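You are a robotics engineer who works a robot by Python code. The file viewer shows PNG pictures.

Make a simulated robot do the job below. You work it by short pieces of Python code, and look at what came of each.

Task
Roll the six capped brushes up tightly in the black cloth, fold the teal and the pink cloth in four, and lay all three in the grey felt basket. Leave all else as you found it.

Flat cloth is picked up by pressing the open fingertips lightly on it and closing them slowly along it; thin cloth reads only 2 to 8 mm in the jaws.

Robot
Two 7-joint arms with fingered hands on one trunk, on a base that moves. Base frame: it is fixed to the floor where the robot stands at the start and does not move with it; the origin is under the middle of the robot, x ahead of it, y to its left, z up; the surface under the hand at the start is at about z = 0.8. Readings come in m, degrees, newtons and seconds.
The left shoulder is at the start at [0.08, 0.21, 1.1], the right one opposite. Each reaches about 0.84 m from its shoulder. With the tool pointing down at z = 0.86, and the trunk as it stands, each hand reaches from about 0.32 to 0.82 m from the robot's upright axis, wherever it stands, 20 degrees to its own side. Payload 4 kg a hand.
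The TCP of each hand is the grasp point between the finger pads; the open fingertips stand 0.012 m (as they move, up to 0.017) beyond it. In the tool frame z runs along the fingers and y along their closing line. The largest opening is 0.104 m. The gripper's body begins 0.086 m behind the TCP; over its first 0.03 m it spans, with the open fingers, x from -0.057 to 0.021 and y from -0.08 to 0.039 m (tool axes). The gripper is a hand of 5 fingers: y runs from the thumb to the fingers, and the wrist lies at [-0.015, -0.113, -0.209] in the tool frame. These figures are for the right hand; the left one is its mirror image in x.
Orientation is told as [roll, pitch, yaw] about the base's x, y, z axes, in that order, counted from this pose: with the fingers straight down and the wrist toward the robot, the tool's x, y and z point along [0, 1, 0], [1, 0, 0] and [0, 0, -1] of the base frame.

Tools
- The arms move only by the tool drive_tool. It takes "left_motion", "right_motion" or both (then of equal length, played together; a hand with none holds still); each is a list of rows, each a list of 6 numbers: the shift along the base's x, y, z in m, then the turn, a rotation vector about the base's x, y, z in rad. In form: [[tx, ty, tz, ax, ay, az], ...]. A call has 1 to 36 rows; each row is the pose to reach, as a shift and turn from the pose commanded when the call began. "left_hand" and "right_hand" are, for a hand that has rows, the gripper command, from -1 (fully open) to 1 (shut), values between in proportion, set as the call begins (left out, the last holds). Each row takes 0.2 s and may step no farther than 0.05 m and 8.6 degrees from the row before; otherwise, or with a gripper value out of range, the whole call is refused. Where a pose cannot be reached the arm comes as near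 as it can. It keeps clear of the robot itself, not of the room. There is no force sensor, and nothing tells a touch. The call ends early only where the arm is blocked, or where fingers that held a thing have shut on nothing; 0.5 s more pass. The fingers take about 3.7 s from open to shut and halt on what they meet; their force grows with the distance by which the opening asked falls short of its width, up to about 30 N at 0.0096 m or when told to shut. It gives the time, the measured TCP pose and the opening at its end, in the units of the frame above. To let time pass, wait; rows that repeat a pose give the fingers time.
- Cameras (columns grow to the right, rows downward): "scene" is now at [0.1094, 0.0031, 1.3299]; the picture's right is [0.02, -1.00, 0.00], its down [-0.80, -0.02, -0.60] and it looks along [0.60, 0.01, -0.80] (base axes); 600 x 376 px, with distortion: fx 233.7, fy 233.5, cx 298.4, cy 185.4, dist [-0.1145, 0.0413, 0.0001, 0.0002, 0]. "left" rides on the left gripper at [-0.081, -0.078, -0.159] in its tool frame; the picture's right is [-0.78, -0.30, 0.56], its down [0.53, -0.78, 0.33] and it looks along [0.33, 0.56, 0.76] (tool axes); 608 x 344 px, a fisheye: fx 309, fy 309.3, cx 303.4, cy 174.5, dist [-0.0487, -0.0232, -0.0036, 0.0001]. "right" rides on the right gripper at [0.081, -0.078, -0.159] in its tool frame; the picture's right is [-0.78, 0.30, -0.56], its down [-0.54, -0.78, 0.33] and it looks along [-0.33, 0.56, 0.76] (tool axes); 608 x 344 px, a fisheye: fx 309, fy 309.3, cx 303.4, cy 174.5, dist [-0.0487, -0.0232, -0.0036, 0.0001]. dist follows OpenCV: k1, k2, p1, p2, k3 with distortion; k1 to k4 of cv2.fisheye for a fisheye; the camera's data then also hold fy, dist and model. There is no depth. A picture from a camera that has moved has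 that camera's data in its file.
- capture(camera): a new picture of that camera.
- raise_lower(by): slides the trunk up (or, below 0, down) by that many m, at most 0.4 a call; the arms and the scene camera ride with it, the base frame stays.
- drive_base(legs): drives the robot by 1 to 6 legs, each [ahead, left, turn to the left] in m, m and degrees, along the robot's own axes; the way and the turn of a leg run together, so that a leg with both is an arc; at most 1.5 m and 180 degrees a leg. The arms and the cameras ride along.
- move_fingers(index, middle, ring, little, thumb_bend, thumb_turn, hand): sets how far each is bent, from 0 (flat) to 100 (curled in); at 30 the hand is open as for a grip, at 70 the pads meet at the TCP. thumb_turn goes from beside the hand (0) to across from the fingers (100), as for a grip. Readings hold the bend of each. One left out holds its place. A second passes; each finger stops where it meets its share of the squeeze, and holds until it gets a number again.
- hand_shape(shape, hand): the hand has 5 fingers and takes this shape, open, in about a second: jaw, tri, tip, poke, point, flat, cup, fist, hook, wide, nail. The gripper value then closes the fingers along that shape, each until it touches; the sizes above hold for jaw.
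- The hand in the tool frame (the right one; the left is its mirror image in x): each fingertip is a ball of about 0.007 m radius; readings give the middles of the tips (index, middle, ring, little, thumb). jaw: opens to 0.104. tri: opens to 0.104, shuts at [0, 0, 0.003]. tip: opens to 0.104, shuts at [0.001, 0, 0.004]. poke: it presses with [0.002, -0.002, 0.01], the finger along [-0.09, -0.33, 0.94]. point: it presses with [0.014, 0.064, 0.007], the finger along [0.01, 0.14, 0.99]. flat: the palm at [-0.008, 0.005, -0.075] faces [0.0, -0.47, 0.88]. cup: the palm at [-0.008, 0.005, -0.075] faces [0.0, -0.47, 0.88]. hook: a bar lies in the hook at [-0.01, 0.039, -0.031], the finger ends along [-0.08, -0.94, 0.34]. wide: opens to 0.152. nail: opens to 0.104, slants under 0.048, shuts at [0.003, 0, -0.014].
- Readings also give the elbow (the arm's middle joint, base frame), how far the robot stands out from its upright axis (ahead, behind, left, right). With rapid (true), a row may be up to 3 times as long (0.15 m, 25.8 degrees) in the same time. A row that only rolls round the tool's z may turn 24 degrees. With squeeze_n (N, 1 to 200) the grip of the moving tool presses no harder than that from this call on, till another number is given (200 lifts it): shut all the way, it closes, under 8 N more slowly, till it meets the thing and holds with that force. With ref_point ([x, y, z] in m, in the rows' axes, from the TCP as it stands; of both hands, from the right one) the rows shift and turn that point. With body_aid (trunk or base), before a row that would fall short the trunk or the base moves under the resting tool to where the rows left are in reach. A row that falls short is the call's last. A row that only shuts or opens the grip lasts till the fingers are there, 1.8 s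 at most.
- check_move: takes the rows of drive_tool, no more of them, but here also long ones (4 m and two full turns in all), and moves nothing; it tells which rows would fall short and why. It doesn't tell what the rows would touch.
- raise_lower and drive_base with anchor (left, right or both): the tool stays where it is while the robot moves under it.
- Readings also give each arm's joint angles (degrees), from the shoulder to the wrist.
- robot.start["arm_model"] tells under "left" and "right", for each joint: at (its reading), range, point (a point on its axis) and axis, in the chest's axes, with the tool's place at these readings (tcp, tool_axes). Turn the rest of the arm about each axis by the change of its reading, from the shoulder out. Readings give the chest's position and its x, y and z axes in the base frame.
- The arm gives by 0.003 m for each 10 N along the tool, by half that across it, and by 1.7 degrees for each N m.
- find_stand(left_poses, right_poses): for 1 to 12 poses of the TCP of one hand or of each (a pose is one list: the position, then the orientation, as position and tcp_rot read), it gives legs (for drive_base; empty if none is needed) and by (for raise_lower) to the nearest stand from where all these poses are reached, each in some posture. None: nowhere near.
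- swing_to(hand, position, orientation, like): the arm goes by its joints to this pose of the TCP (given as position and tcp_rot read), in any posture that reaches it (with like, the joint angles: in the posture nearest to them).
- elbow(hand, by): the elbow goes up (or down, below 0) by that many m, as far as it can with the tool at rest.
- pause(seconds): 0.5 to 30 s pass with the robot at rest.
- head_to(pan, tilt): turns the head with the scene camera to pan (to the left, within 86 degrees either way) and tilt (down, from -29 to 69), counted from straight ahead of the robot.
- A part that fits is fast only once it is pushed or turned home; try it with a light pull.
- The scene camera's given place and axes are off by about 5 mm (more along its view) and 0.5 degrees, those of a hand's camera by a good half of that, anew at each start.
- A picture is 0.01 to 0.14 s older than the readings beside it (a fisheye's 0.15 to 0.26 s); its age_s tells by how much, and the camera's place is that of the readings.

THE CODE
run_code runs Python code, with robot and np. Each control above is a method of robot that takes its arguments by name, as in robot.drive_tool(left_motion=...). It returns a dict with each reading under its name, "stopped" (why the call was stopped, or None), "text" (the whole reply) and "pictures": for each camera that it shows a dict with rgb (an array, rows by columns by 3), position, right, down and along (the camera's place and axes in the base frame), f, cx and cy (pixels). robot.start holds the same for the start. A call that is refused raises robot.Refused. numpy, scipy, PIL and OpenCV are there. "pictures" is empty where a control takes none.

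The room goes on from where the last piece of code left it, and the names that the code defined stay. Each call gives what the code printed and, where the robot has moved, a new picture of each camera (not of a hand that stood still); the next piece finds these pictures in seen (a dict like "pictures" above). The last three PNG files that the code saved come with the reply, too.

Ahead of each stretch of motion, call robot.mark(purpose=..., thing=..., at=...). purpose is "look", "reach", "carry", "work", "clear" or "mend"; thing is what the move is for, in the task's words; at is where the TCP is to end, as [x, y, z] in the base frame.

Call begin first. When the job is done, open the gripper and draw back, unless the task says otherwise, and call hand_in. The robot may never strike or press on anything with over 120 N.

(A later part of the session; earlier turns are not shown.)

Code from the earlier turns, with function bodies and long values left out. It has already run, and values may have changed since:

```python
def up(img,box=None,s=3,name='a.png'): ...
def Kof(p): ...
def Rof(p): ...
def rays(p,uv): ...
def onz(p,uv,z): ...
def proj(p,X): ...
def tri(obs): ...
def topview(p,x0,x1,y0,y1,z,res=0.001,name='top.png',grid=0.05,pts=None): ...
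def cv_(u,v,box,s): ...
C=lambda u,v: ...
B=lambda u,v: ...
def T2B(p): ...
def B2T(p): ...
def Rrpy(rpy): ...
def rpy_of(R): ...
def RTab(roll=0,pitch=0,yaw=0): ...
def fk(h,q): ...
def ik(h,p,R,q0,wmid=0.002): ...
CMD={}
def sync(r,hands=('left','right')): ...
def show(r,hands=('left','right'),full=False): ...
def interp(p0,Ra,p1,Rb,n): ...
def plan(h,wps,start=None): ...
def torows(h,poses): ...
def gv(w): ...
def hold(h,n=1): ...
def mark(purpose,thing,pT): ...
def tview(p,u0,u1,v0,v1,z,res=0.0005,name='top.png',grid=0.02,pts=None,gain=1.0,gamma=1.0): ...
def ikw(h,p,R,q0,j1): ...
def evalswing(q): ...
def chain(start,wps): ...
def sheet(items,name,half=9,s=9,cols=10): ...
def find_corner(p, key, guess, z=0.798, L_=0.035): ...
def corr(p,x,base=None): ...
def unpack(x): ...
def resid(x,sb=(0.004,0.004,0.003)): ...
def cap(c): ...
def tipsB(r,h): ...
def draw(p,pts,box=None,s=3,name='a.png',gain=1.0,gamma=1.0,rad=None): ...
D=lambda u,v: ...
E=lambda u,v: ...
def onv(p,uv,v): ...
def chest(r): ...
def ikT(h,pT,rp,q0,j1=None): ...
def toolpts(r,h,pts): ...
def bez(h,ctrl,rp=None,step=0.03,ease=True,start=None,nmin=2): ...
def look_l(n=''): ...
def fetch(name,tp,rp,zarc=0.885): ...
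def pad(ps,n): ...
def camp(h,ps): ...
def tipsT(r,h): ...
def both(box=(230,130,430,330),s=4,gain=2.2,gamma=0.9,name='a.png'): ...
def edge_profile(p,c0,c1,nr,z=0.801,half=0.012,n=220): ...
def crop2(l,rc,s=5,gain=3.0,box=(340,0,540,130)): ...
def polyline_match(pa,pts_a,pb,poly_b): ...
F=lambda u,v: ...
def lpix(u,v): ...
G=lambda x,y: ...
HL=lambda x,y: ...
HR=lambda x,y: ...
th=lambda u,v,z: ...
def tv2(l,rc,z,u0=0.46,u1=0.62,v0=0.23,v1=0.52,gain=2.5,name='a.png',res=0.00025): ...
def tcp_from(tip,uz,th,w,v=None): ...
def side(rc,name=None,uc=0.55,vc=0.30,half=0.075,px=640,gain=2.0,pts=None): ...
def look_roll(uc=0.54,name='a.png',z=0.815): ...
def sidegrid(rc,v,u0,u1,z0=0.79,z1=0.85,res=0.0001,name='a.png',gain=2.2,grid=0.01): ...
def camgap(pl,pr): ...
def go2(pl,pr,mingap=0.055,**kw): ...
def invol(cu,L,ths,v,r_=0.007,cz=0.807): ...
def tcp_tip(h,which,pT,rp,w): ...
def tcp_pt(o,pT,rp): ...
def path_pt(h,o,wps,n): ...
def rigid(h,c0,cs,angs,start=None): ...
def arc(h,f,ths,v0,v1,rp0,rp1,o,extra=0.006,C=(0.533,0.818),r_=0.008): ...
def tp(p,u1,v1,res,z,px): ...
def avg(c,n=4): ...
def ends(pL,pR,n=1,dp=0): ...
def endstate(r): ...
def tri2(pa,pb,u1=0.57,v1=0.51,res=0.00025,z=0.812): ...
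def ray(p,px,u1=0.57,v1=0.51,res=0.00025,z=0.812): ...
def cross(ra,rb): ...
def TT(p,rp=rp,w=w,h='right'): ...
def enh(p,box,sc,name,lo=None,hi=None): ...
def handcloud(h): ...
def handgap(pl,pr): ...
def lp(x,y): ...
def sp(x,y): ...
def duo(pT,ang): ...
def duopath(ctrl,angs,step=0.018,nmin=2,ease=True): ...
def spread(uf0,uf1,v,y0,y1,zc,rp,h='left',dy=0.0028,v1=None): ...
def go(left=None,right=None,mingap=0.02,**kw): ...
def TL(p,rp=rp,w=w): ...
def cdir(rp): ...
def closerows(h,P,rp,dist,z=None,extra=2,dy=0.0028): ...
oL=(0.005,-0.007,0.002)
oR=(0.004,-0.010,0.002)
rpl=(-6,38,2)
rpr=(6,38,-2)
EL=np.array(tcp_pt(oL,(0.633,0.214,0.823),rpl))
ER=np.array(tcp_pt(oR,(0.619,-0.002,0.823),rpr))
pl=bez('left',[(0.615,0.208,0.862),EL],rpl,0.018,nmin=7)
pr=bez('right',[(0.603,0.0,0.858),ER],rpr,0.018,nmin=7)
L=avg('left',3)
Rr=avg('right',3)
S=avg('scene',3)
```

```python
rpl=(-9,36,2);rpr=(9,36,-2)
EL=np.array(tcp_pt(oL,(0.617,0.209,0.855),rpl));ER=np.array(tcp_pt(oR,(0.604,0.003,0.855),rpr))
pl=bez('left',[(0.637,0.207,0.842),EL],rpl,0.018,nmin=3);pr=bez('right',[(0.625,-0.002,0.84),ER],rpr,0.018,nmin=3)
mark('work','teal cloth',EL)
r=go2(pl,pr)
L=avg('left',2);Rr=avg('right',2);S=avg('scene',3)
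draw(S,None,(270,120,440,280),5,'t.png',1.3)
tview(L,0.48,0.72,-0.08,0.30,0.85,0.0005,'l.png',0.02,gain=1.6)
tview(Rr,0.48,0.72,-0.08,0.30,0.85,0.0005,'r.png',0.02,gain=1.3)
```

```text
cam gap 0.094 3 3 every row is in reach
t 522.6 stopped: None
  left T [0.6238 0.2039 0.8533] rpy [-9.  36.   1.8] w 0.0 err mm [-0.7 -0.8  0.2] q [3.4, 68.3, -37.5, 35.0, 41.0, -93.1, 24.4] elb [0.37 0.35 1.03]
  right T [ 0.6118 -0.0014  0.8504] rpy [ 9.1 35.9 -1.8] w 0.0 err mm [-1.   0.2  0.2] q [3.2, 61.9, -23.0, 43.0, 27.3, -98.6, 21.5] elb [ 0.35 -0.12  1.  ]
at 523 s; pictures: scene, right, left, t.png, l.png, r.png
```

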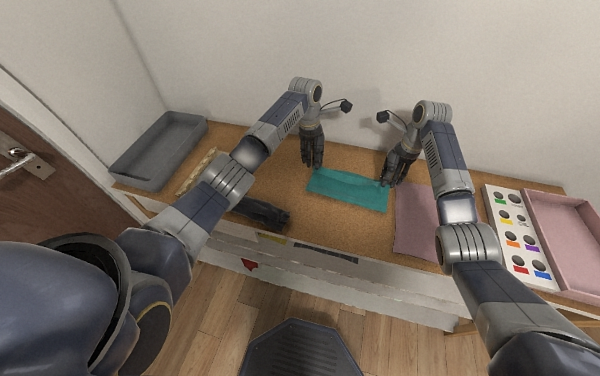

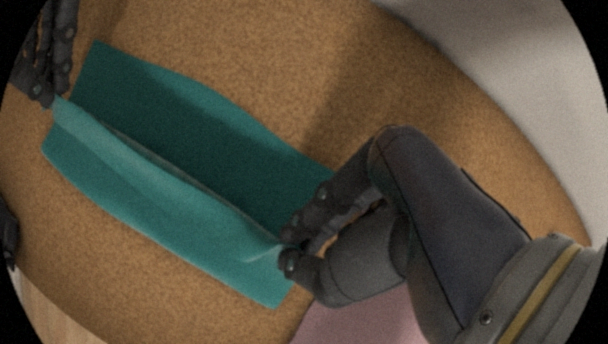

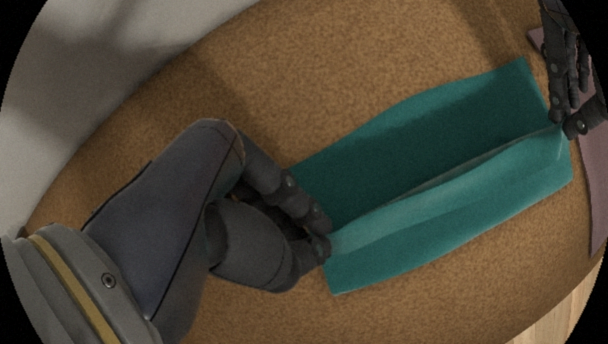

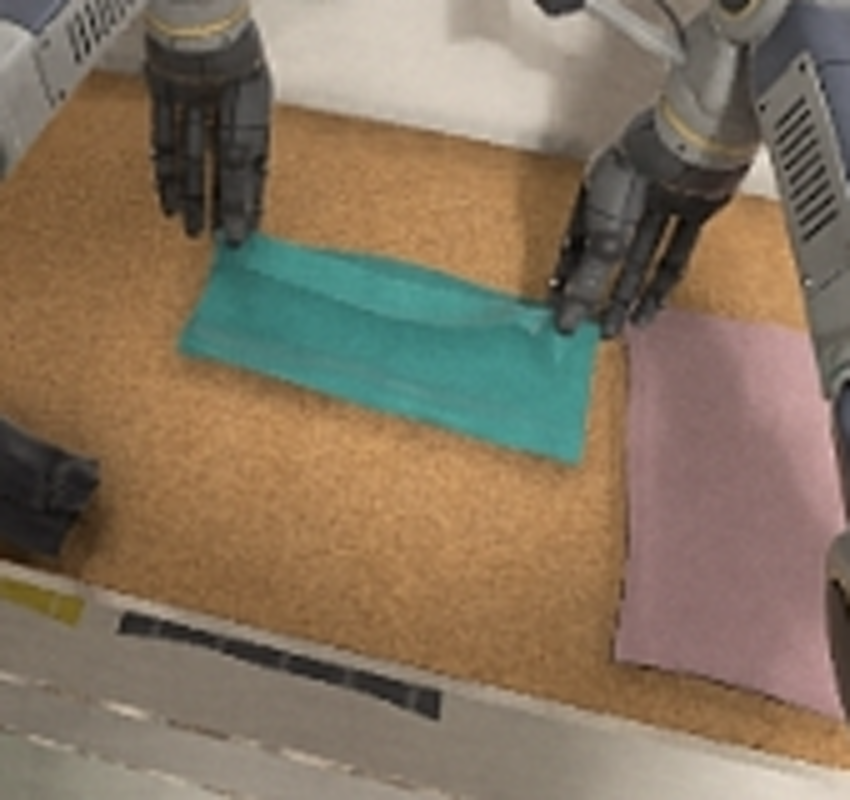

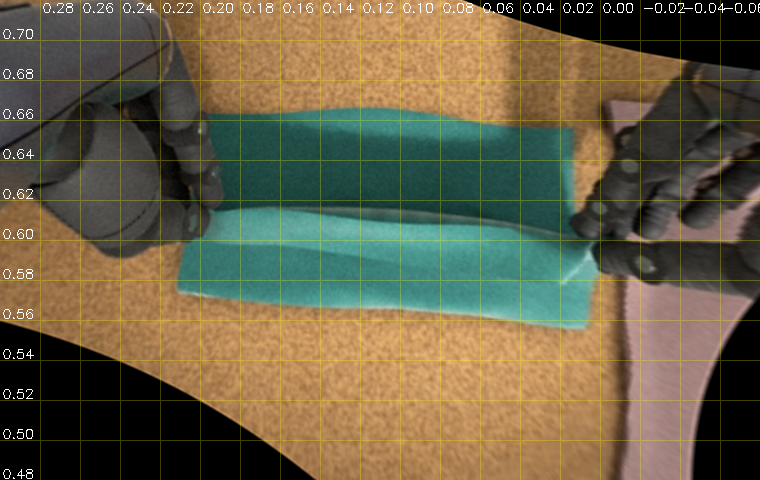

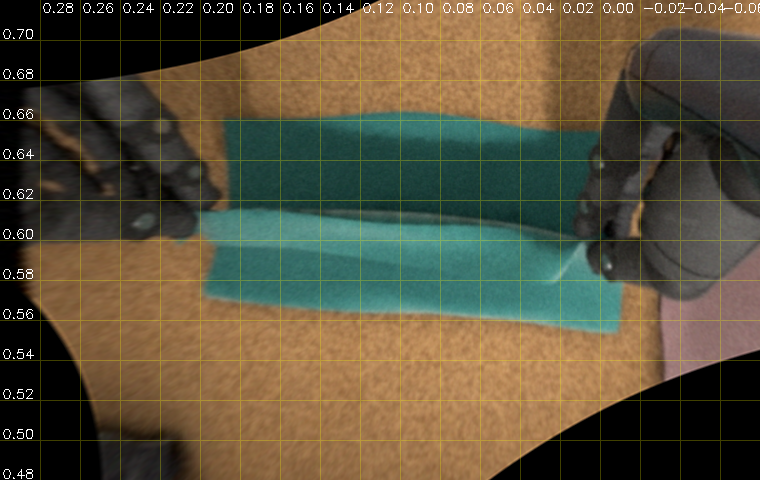

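```python
mark('clear','teal cloth',(0.59,0.26,0.905))
pl=plan('left',[(EL+[0.006,0.004,0.002],None,0.01,4)]);pr=plan('right',[(ER+[0.008,-0.004,0.002],None,0.01,4)])
pl+=bez('left',[(0.625,0.235,0.89),(0.585,0.26,0.905)],(-8,10,-12),0.025,start=pl[-1])
pr+=bez('right',[(0.615,-0.03,0.89),(0.58,-0.06,0.905)],(8,10,18),0.025,start=pr[-1])
r=go2(pl,pr,lw=0.035,rw=0.04)
L=avg('left',3);Rr=avg('right',3);S=avg('scene',4)
draw(S,None,(270,120,440,280),5,'t.png',1.3)
tview(L,0.48,0.72,-0.08,0.30,0.803,0.0005,'l.png',0.02,gain=1.6)
tview(Rr,0.48,0.72,-0.08,0.30,0.803,0.0005,'r.png',0.02,gain=1.3)
```

```text
cam gap 0.101 9 10 every row is in reach
t 525.9 stopped: None
  left T [0.5849 0.2596 0.905 ] rpy [ -7.9  10.2 -12. ] w 0.035 err mm [-0.1 -0.4  0. ] q [25.8, 51.8, -41.8, 83.0, 38.2, -92.5, 15.3] elb [0.29 0.43 0.96]
  right T [ 0.5801 -0.0602  0.9046] rpy [ 7.8  9.8 17.9] w 0.0383 err mm [ 0.1 -0.2 -0.4] q [20.1, 46.3, -25.0, 83.8, 31.2, -98.2, 0.3] elb [ 0.29 -0.18  0.94]
at 526 s; pictures: scene, right, left, t.png, l.png, r.png
```

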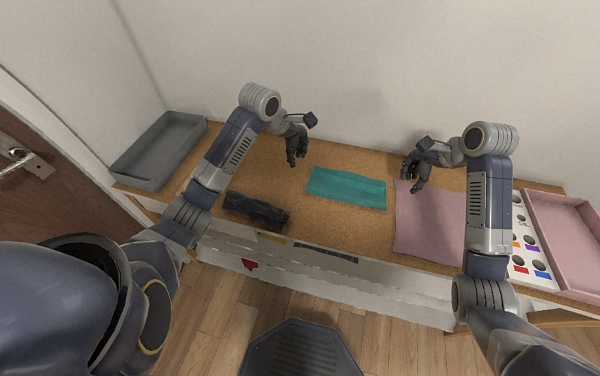

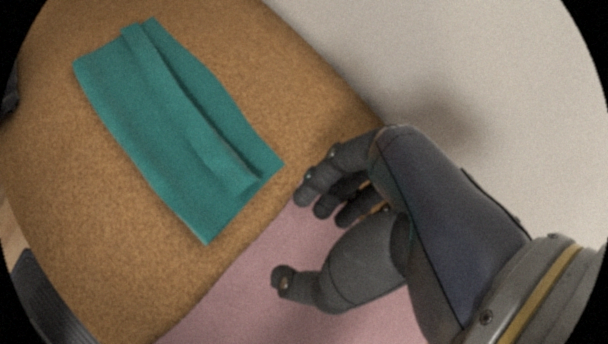

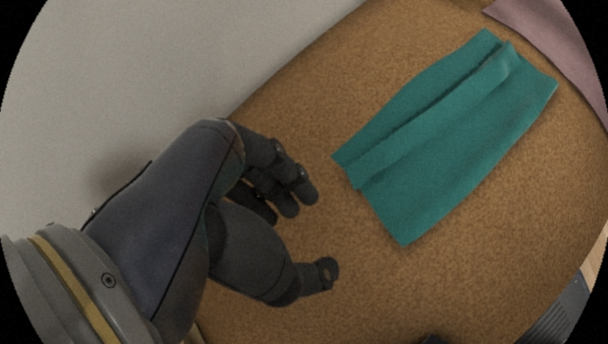

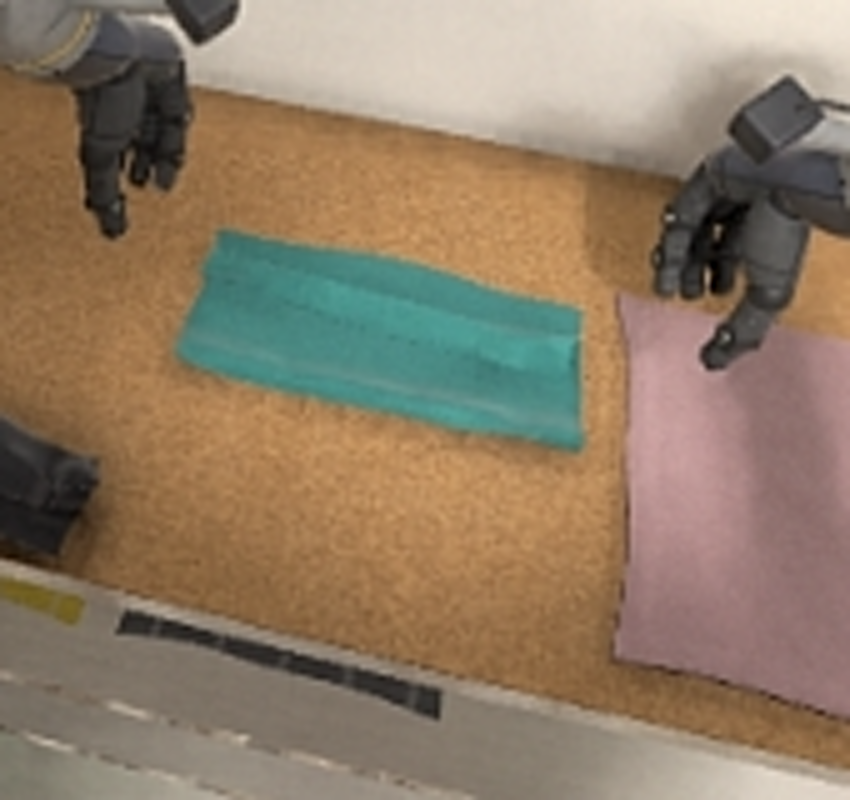

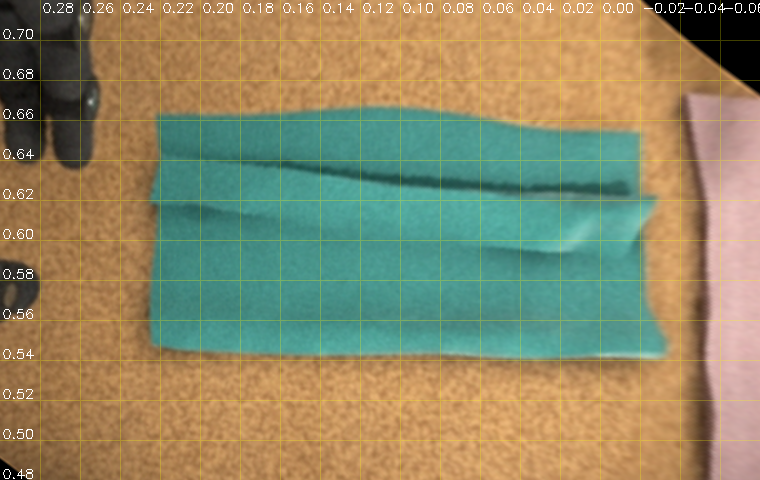

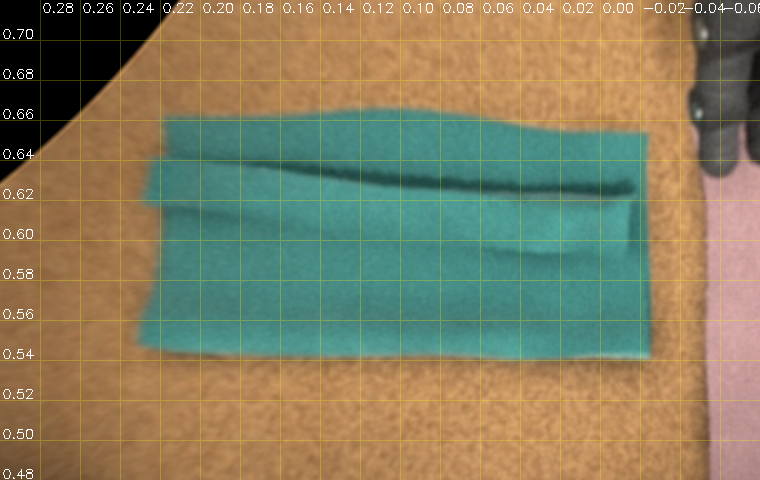

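```python
L=avg('left',10);Rr=avg('right',10);S=avg('scene',12)
print(B2T(L['position']),B2T(Rr['position']),B2T(S['position']))
def enh(im,lo=None,hi=None):
    g=im[...,1].astype(float);m=(im[...,1].astype(int)-im[...,0])>15
    lo,hi=np.percentile(g[m],[0.5,99.8]);o=np.clip((g-lo)/(hi-lo),0,1)*255
    o=np.dstack([o,o,o]);o[~m]=im[~m];return o.astype(np.uint8)
def enhp(p):
    q=dict(p);q['rgb']=enh(np.clip(p['rgb']*1.4,0,255)).astype(float);return q
tview(enhp(L),0.52,0.68,-0.05,0.25,0.801,0.00025,'l.png',0.02)
tview(enhp(Rr),0.52,0.68,-0.05,0.25,0.801,0.00025,'r.png',0.02)
tview(enhp(S),0.52,0.68,-0.05,0.25,0.801,0.00025,'t.png',0.02)
```

```text
[0.5279 0.2127 1.0816] [ 0.5158 -0.0166  1.0801] [0.1315 0.1268 1.3939]
at 526 s; pictures: l.png, r.png, t.png
```

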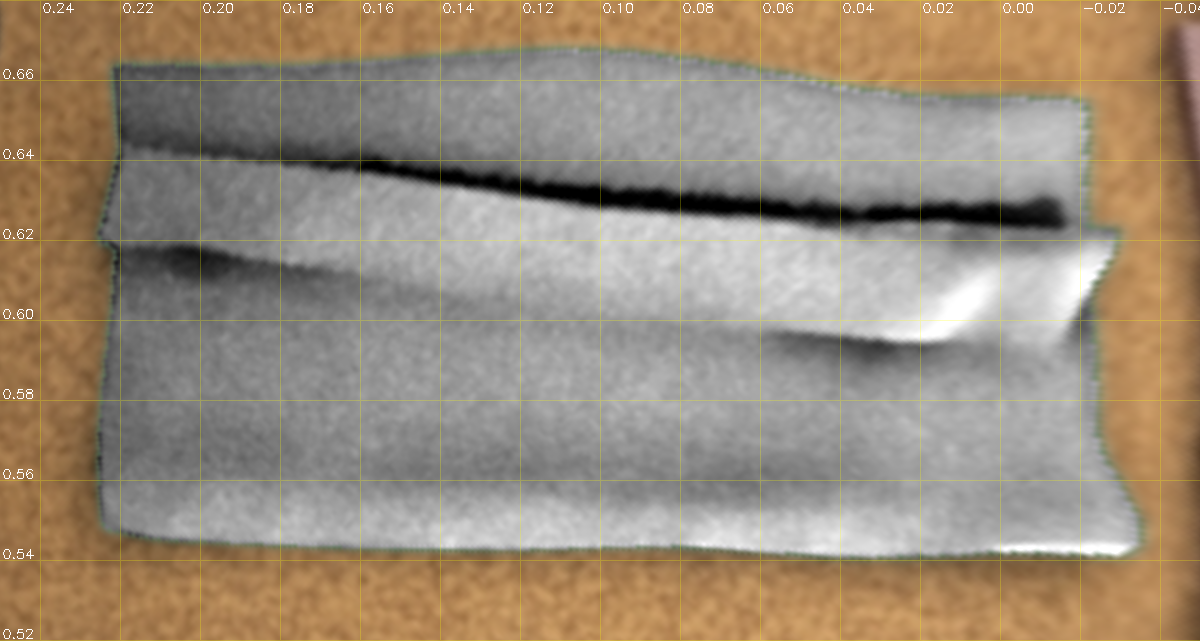

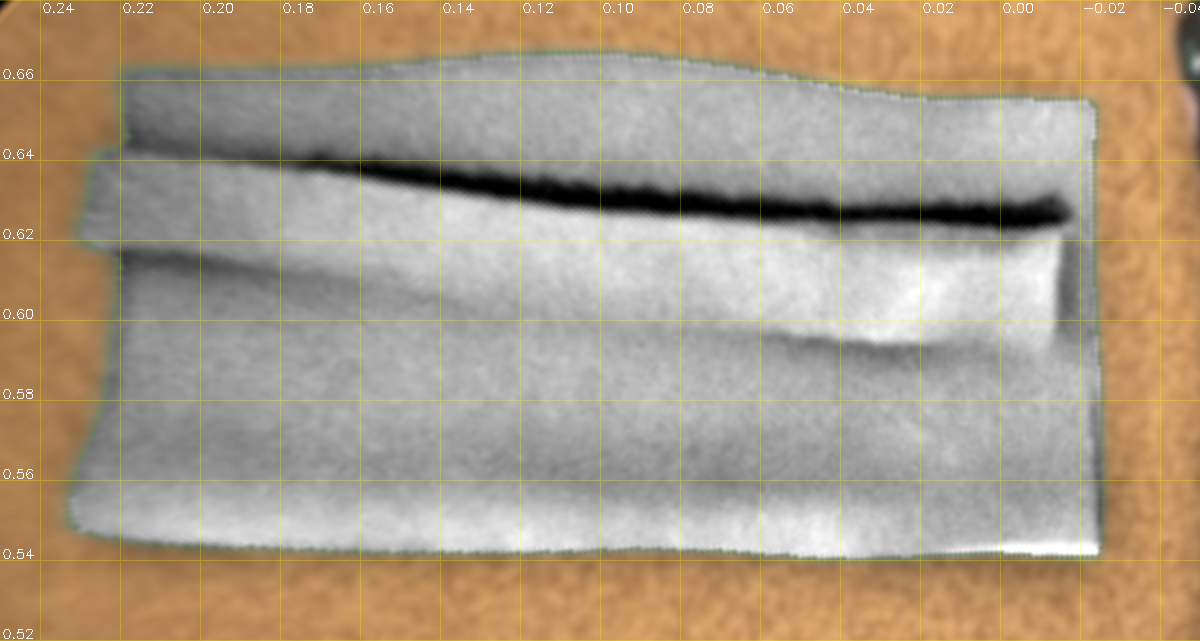

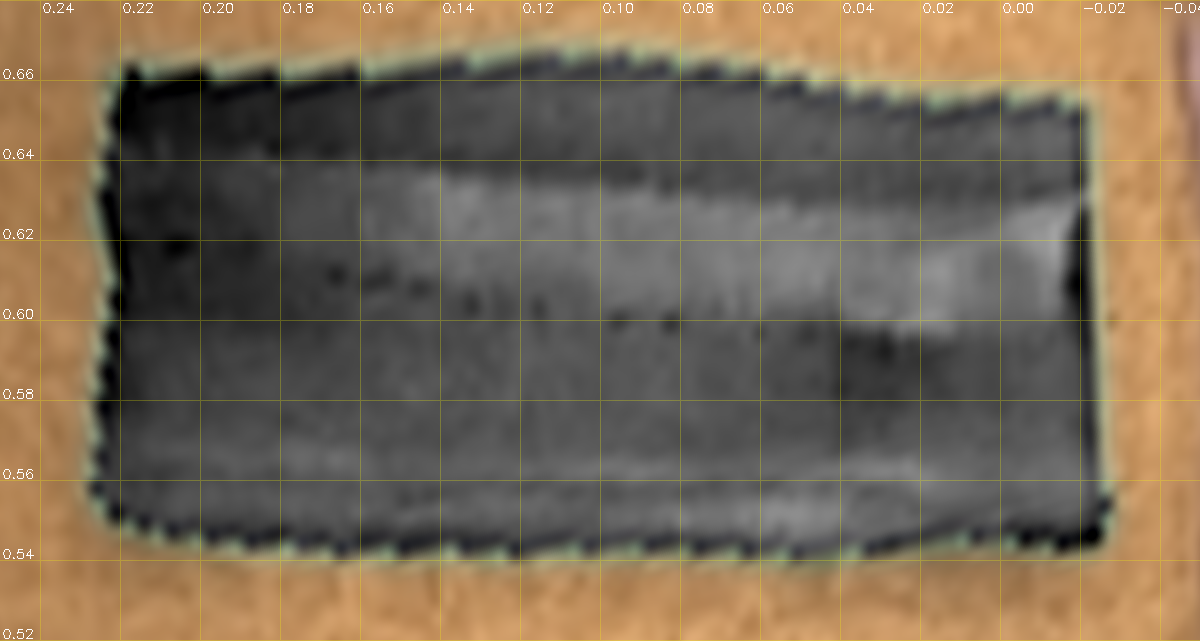

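```python
rpl=(-4,-25,-14);rpr=(4,-25,14)
tl=np.array((0.602,0.199,0.8125));tr=np.array((0.579,0.029,0.8135))
PL=np.array(tcp_tip('left','t',tl,rpl,0.034));PR=np.array(tcp_tip('right','t',tr,rpr,0.037))
pl=bez('left',[(0.60,0.21,0.89),PL+[-0.004,0,0.03],PL],rpl,0.025,nmin=7)
pr=bez('right',[(0.585,0.01,0.89),PR+[-0.004,0,0.03],PR],rpr,0.025,nmin=7)
mark('mend','teal cloth',PL)
print(handgap(pl,pr).round(3))
r=go2(pl,pr)
print(tipsT(r,'left'),tipsT(r,'right'))
L=avg('left',6);Rr=avg('right',6)
side(enhp(L),'l.png',0.61,0.11,0.13,1000,1);side(enhp(Rr),'r.png',0.61,0.11,0.13,1000,1)
```

```text
[0.166 0.137 0.105 0.076 0.057 0.049 0.048]
cam gap 0.095 7 7 every row is in reach
t 527.8 stopped: None
  left T [0.6221 0.1938 0.8262] rpy [ -4.  -24.7 -13.9] w 0.035 err mm [-0.7 -0.2  0.4] q [29.0, 23.1, -49.9, 88.9, 11.5, -41.9, 11.2] elb [0.18 0.38 0.88]
  right T [0.6008 0.0344 0.8269] rpy [  3.8 -25.2  14.2] w 0.0383 err mm [-0.4  0.1 -0.5] q [15.6, 14.3, -31.1, 93.9, 8.0, -43.7, 3.4] elb [ 0.15 -0.13  0.86]
[[0.644  0.182  0.8333]
 [0.6483 0.1988 0.8323]
 [0.6514 0.2141 0.835 ]
 [0.6521 0.2301 0.8451]
 [0.6002 0.1988 0.8124]] [[ 0.6241  0.0461  0.8357]
 [ 0.628   0.0306  0.8339]
 [ 0.6323  0.0135  0.8369]
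 [ 0.6332 -0.0019  0.847 ]
 [ 0.5773  0.0288  0.813 ]]
at 528 s; pictures: scene, right, left, l.png, r.png
```

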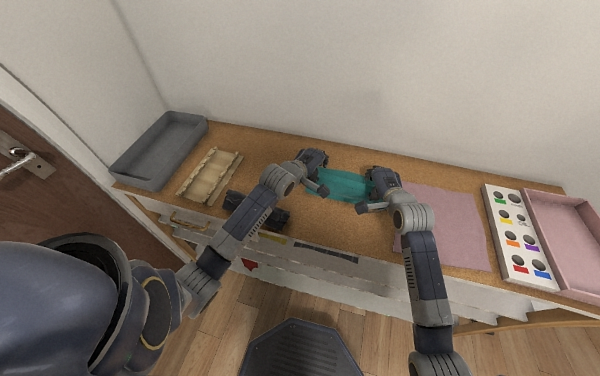

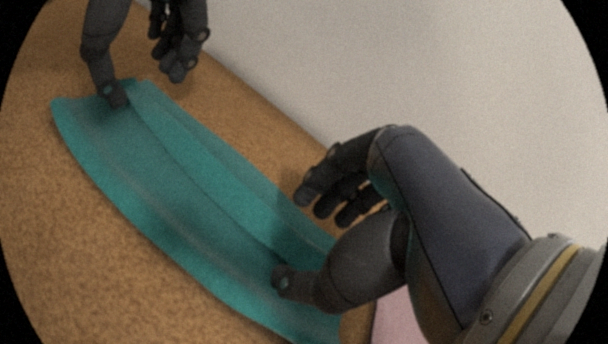

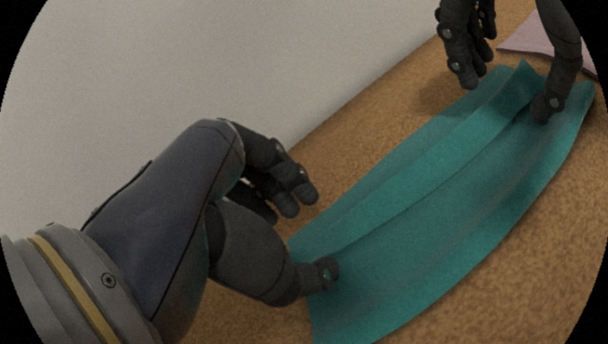

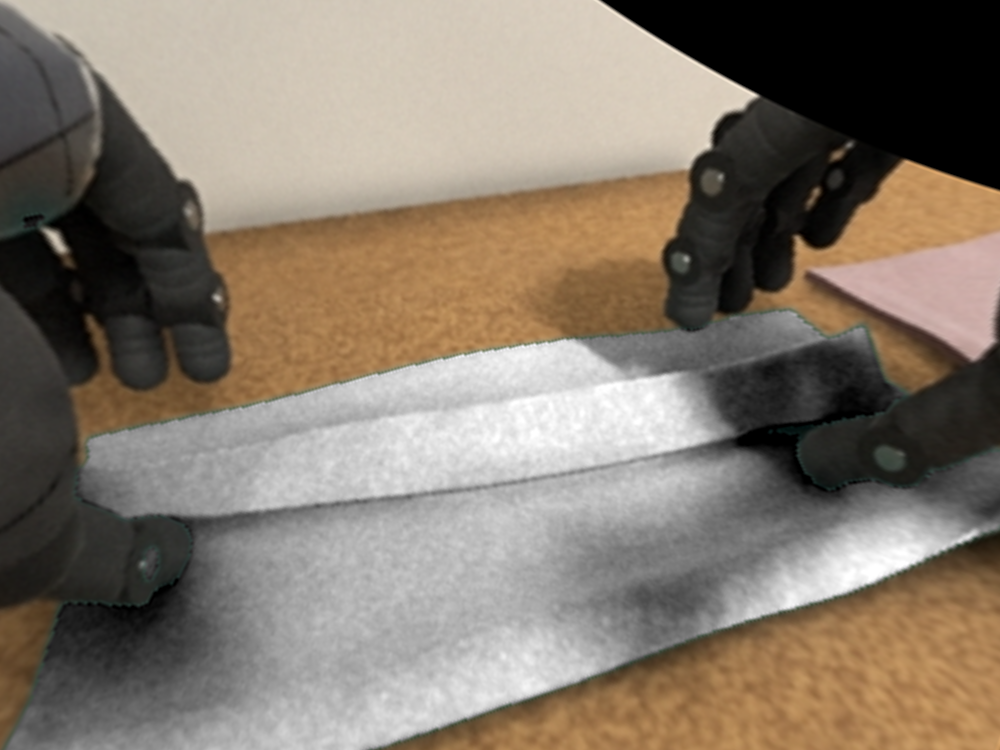

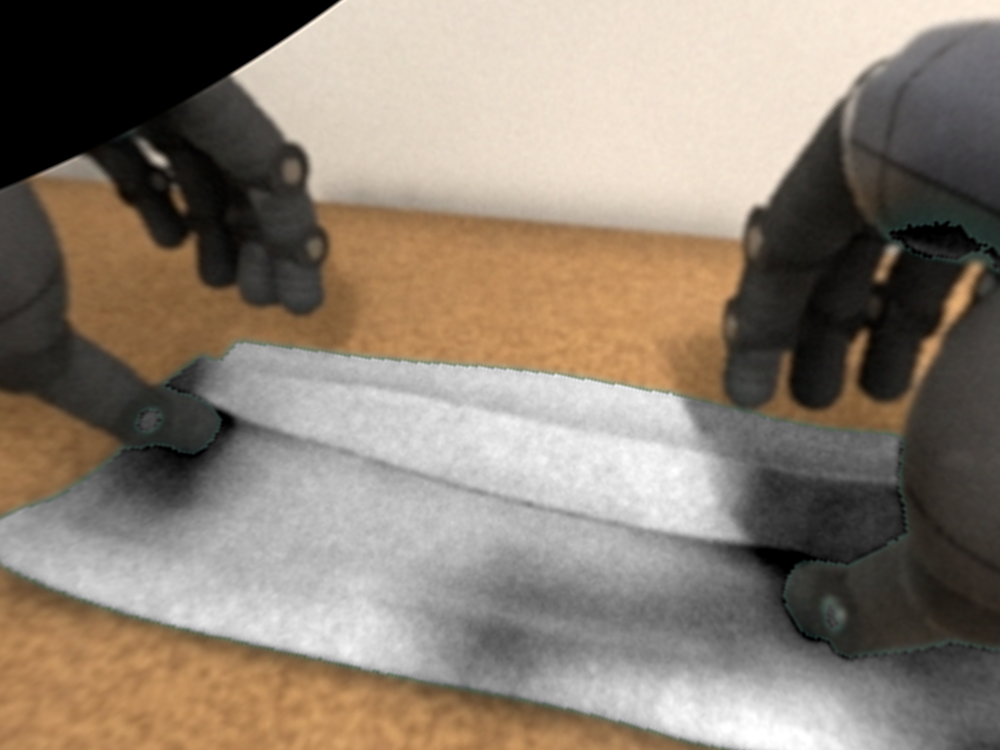

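```python
print(B2T(L['position']),B2T(Rr['position']))
tview(enhp(L),0.52,0.68,-0.05,0.25,0.801,0.00025,'l.png',0.02)
tview(enhp(Rr),0.52,0.68,-0.05,0.25,0.801,0.00025,'r.png',0.02)
```

```text
[0.473  0.1598 0.9406] [0.4492 0.0709 0.9383]
at 528 s; pictures: l.png, r.png
```

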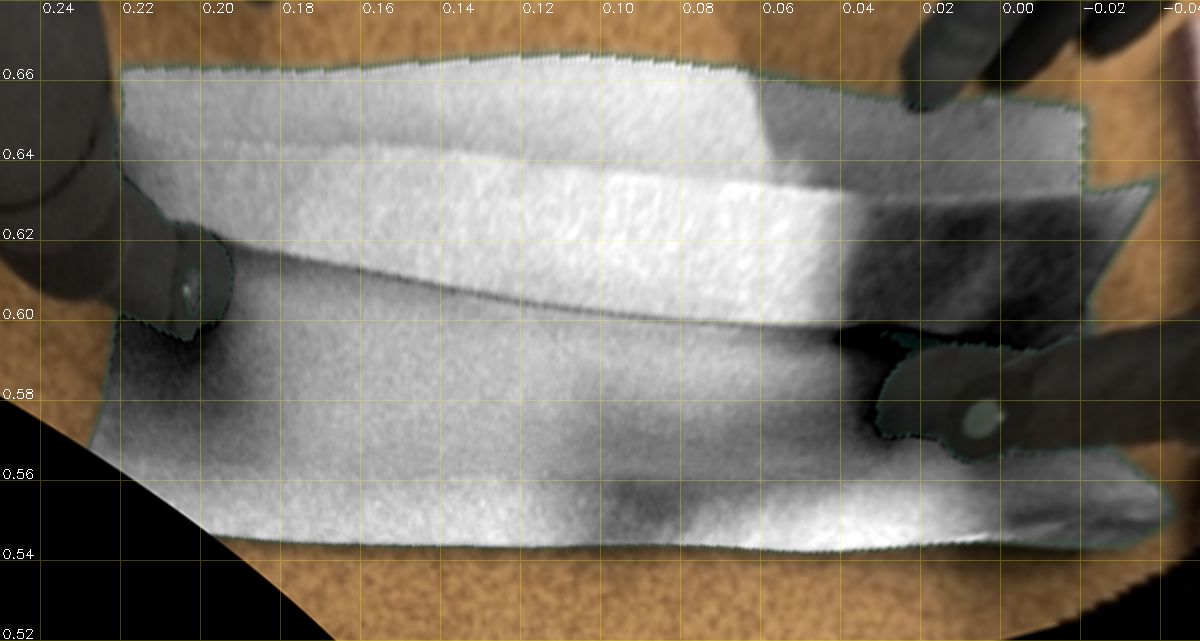

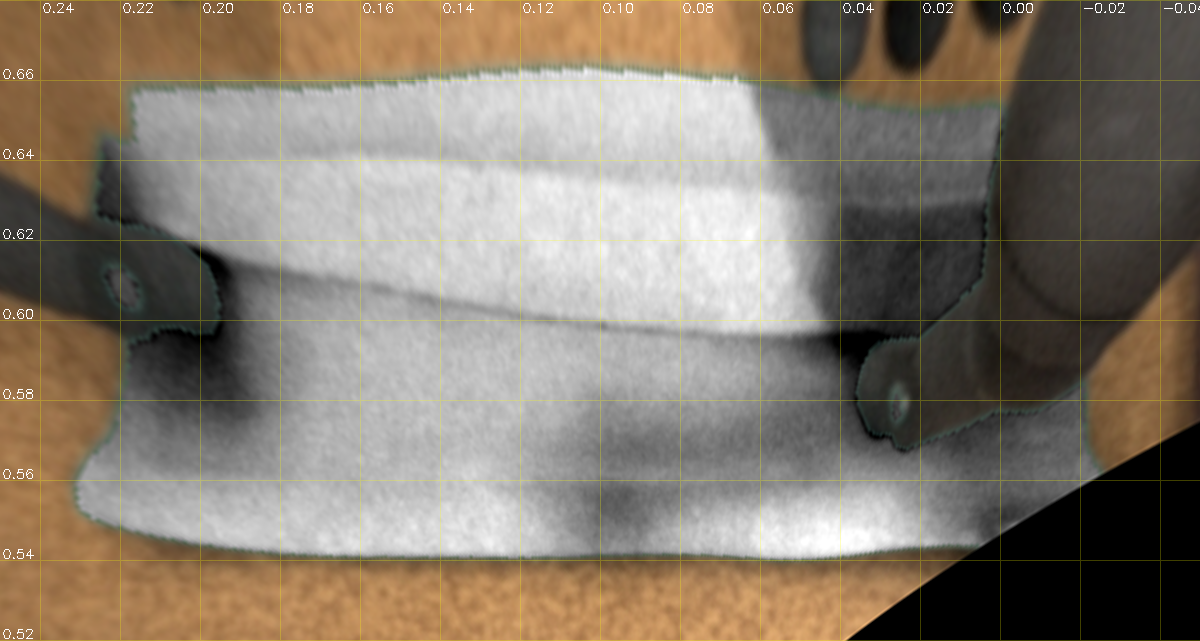

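```python
oT=np.array((0.0003,-0.0255,0.003))
def thumbpath(pts,rp,o=oT): return [(T2B(tcp_pt(o,p,rp)),RTab(*rp)) for p in pts]
print(B2T(CMD['left'][0]+CMD['left'][1]@oT))
pts=[(0.603,0.209,0.8122),(0.605,0.2165,0.8113),(0.609,0.217,0.811),(0.6125,0.217,0.8122),(0.616,0.217,0.818),(0.622,0.216,0.824),(0.630,0.214,0.827),(0.638,0.212,0.827)]
pl=thumbpath(pts,rpl)
mark('mend','teal cloth',B2T(pl[-1][0]))
r=go(left=pl)
L=avg('left',4);Rr=avg('right',4)
side(enhp(L),'l.png',0.61,0.11,0.13,1000,1);side(enhp(Rr),'r.png',0.61,0.13,0.13,1000,1)
```

```text
[0.6016 0.1994 0.8123]
t 530.0 stopped: None
  left T [0.659  0.2057 0.841 ] rpy [ -3.9 -25.  -13.9] w 0.035 err mm [-0.1 -0.9  0.5] q [27.4, 31.3, -49.4, 82.5, 16.7, -41.0, 11.9] elb [0.22 0.4  0.9 ]
at 530 s; pictures: scene, left, l.png, r.png
```

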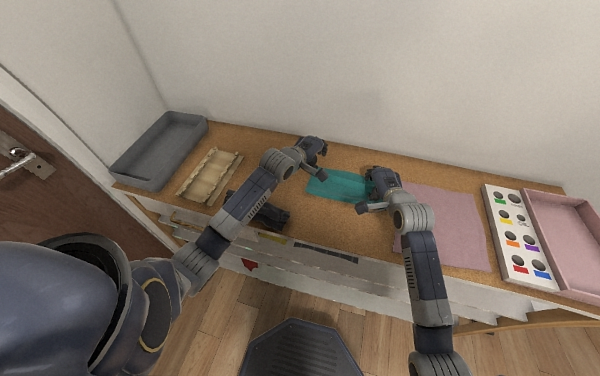

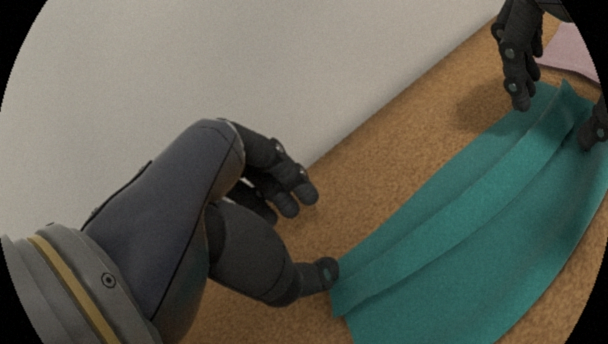

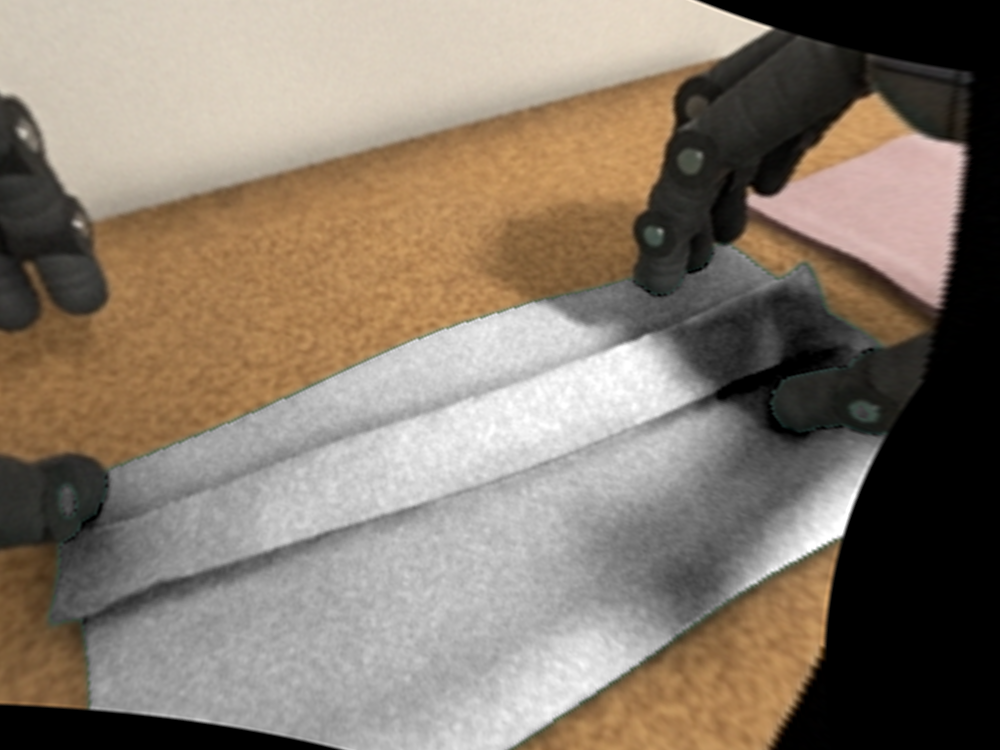

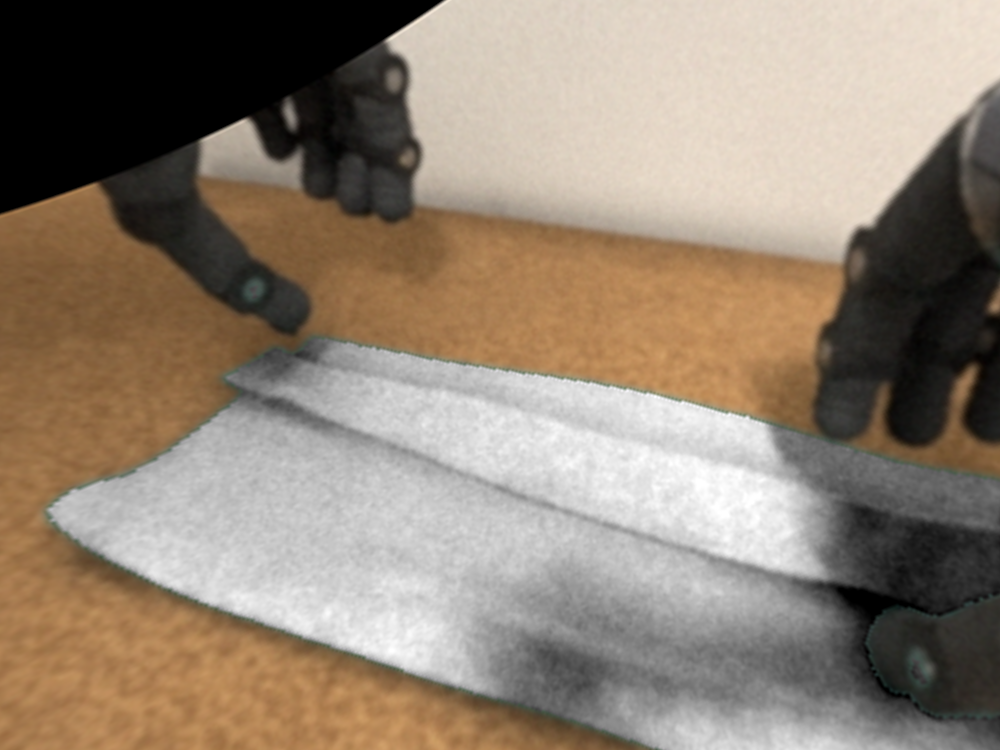

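```python
L=avg('left',8);Rr=avg('right',8)
print(B2T(L['position']),B2T(Rr['position']))
tview(enhp(L),0.52,0.68,-0.05,0.25,0.801,0.00025,'l.png',0.02)
tview(enhp(Rr),0.52,0.68,-0.05,0.25,0.801,0.00025,'r.png',0.02)
```

```text
[0.5092 0.1716 0.9547] [0.4495 0.0707 0.9388]
at 530 s; pictures: l.png, r.png
```

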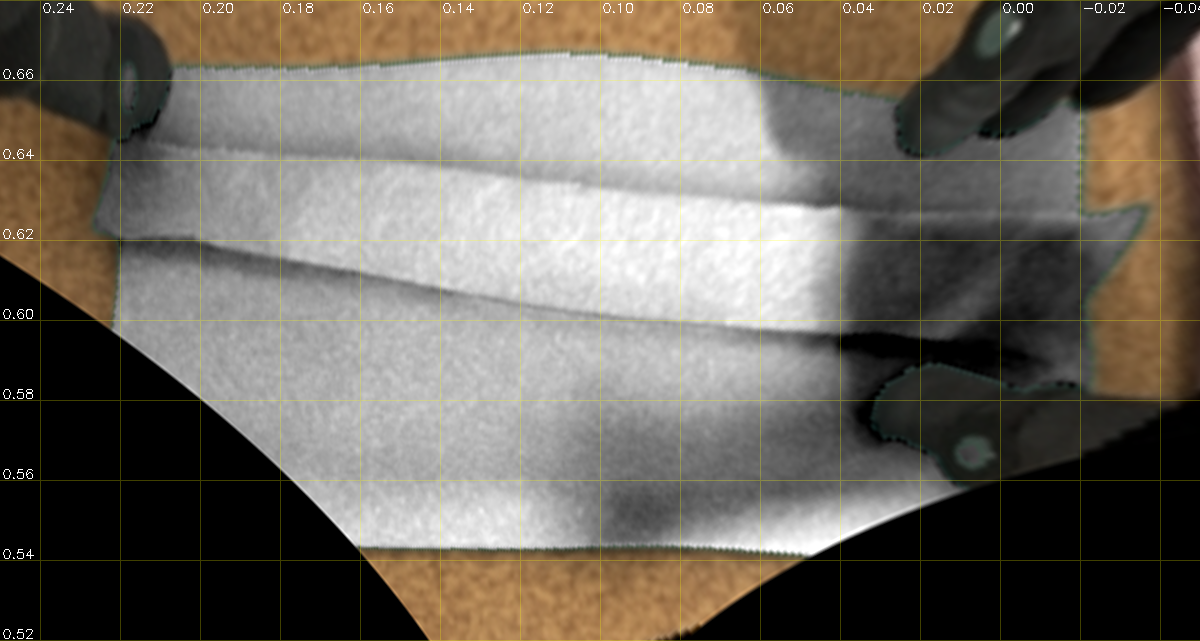

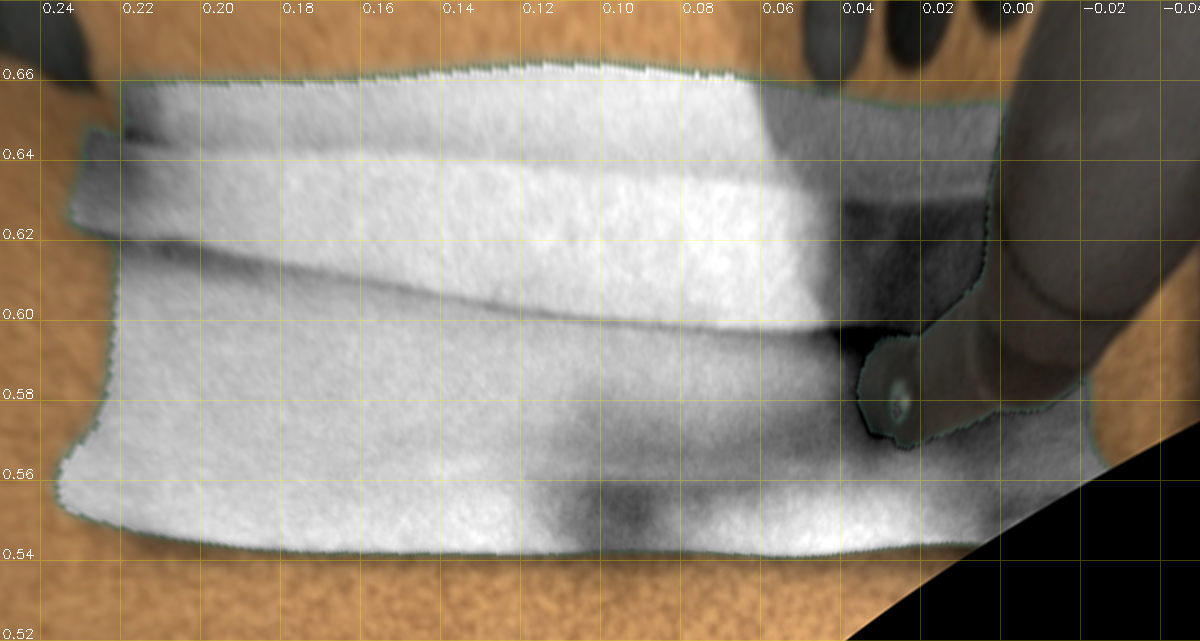

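```python
rpl2=(-4,-25,-28);rpr2=(4,-25,26);oTr=np.array((-0.0003,-0.0272,0.003))
a=np.array(tcp_pt(oT,(0.6035,0.135,0.8112),rpl2));b=np.array(tcp_pt(oTr,(0.5935,0.020,0.8116),rpr2))
pl=bez('left',[(0.645,0.16,0.85),a+[0,0,0.025],a+[0,0,0.004]],rpl2,0.02,nmin=6)
pr=bez('right',[(0.602,0.034,0.838),b+[0,0,0.012],b+[0,0,0.004]],rpr2,0.02,nmin=len(pl))
for d in (0,0,0.004,0.008,0.012,0.016):
    pl.append((T2B(a+[d,0,0]),RTab(*rpl2)));pr.append((T2B(b+[d*1.1,0,0]),RTab(*rpr2)))
mark('mend','teal cloth',B2T(pl[-1][0]))
print(handgap(pl,pr).round(3))
r=go2(pl,pr)
print(tipsT(r,'left')[4],tipsT(r,'right')[4])
L=avg('left',4);Rr=avg('right',4)
tview(enhp(L),0.52,0.68,-0.05,0.25,0.801,0.0003,'l.png',0.02)
tview(enhp(Rr),0.52,0.68,-0.05,0.25,0.801,0.0003,'r.png',0.02)
```

```text
[0.071 0.066 0.06  0.054 0.048 0.035 0.03  0.03  0.03  0.03  0.03  0.03  0.03 ]
cam gap 0.094 13 13 every row is in reach
t 533.0 stopped: None
  left T [0.6388 0.1238 0.8244] rpy [ -4.  -24.8 -27.9] w 0.035 err mm [ 0.1 -0.9 -0.3] q [23.5, 34.2, -55.6, 78.3, 28.8, -36.2, 3.0] elb [0.23 0.4  0.91]
  right T [0.6319 0.0303 0.8261] rpy [  4.2 -25.1  25.9] w 0.0384 err mm [-0.2  0.   0.3] q [21.0, 23.3, -32.6, 83.7, 34.3, -44.1, -19.7] elb [ 0.19 -0.15  0.88]
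[0.6188 0.1339 0.8105] [0.6096 0.0214 0.811 ]
at 533 s; pictures: scene, right, left, l.png, r.png
```

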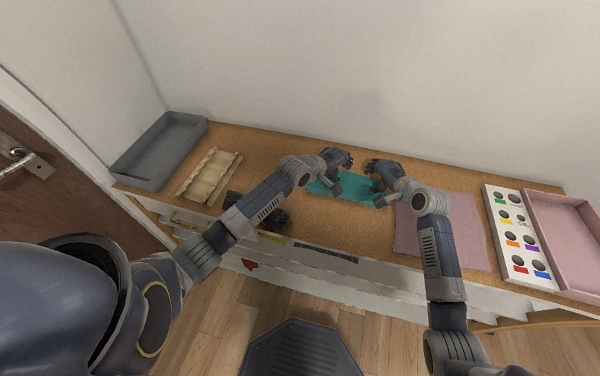

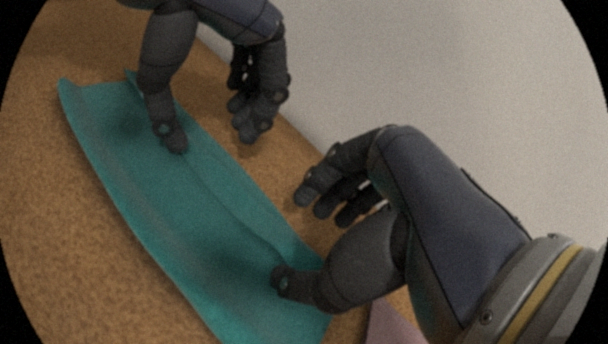

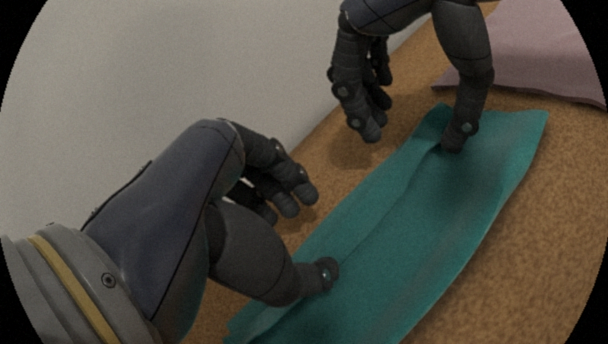

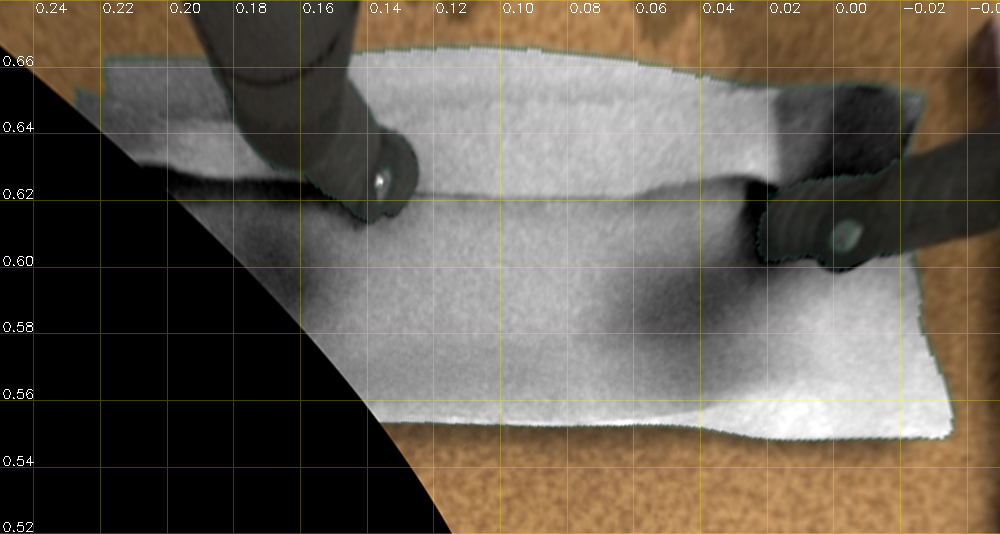

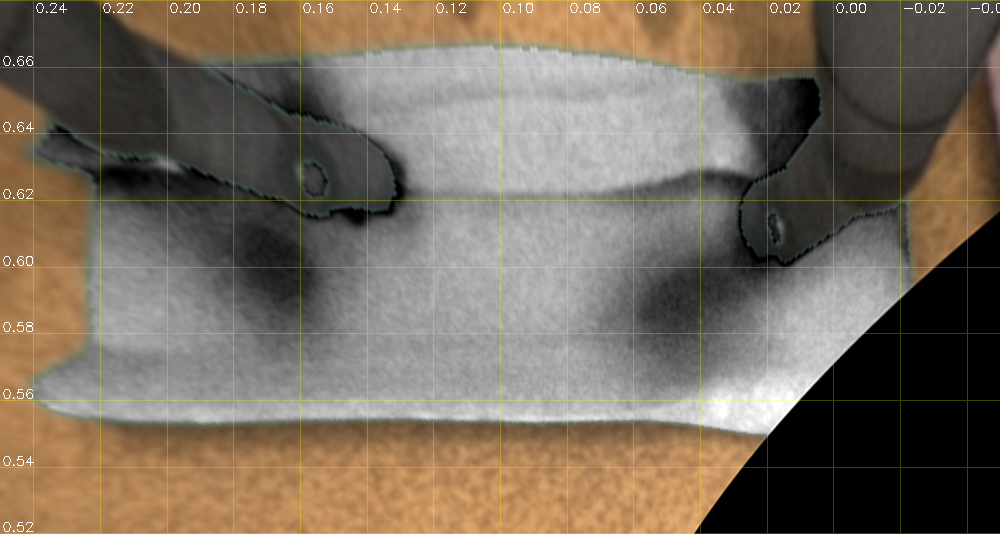

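```python
L=avg('left',10);Rr=avg('right',10)
print(B2T(L['position']),B2T(Rr['position']))
side(L,'l.png',0.625,0.03,0.055,900,2.0);side(Rr,'r.png',0.625,0.16,0.07,900,1.7);side(Rr,'a.png',0.625,0.04,0.055,900,1.7)
```

```text
[0.4856 0.1269 0.9388] [0.4766 0.0339 0.9381]
at 533 s; pictures: l.png, r.png, a.png
```

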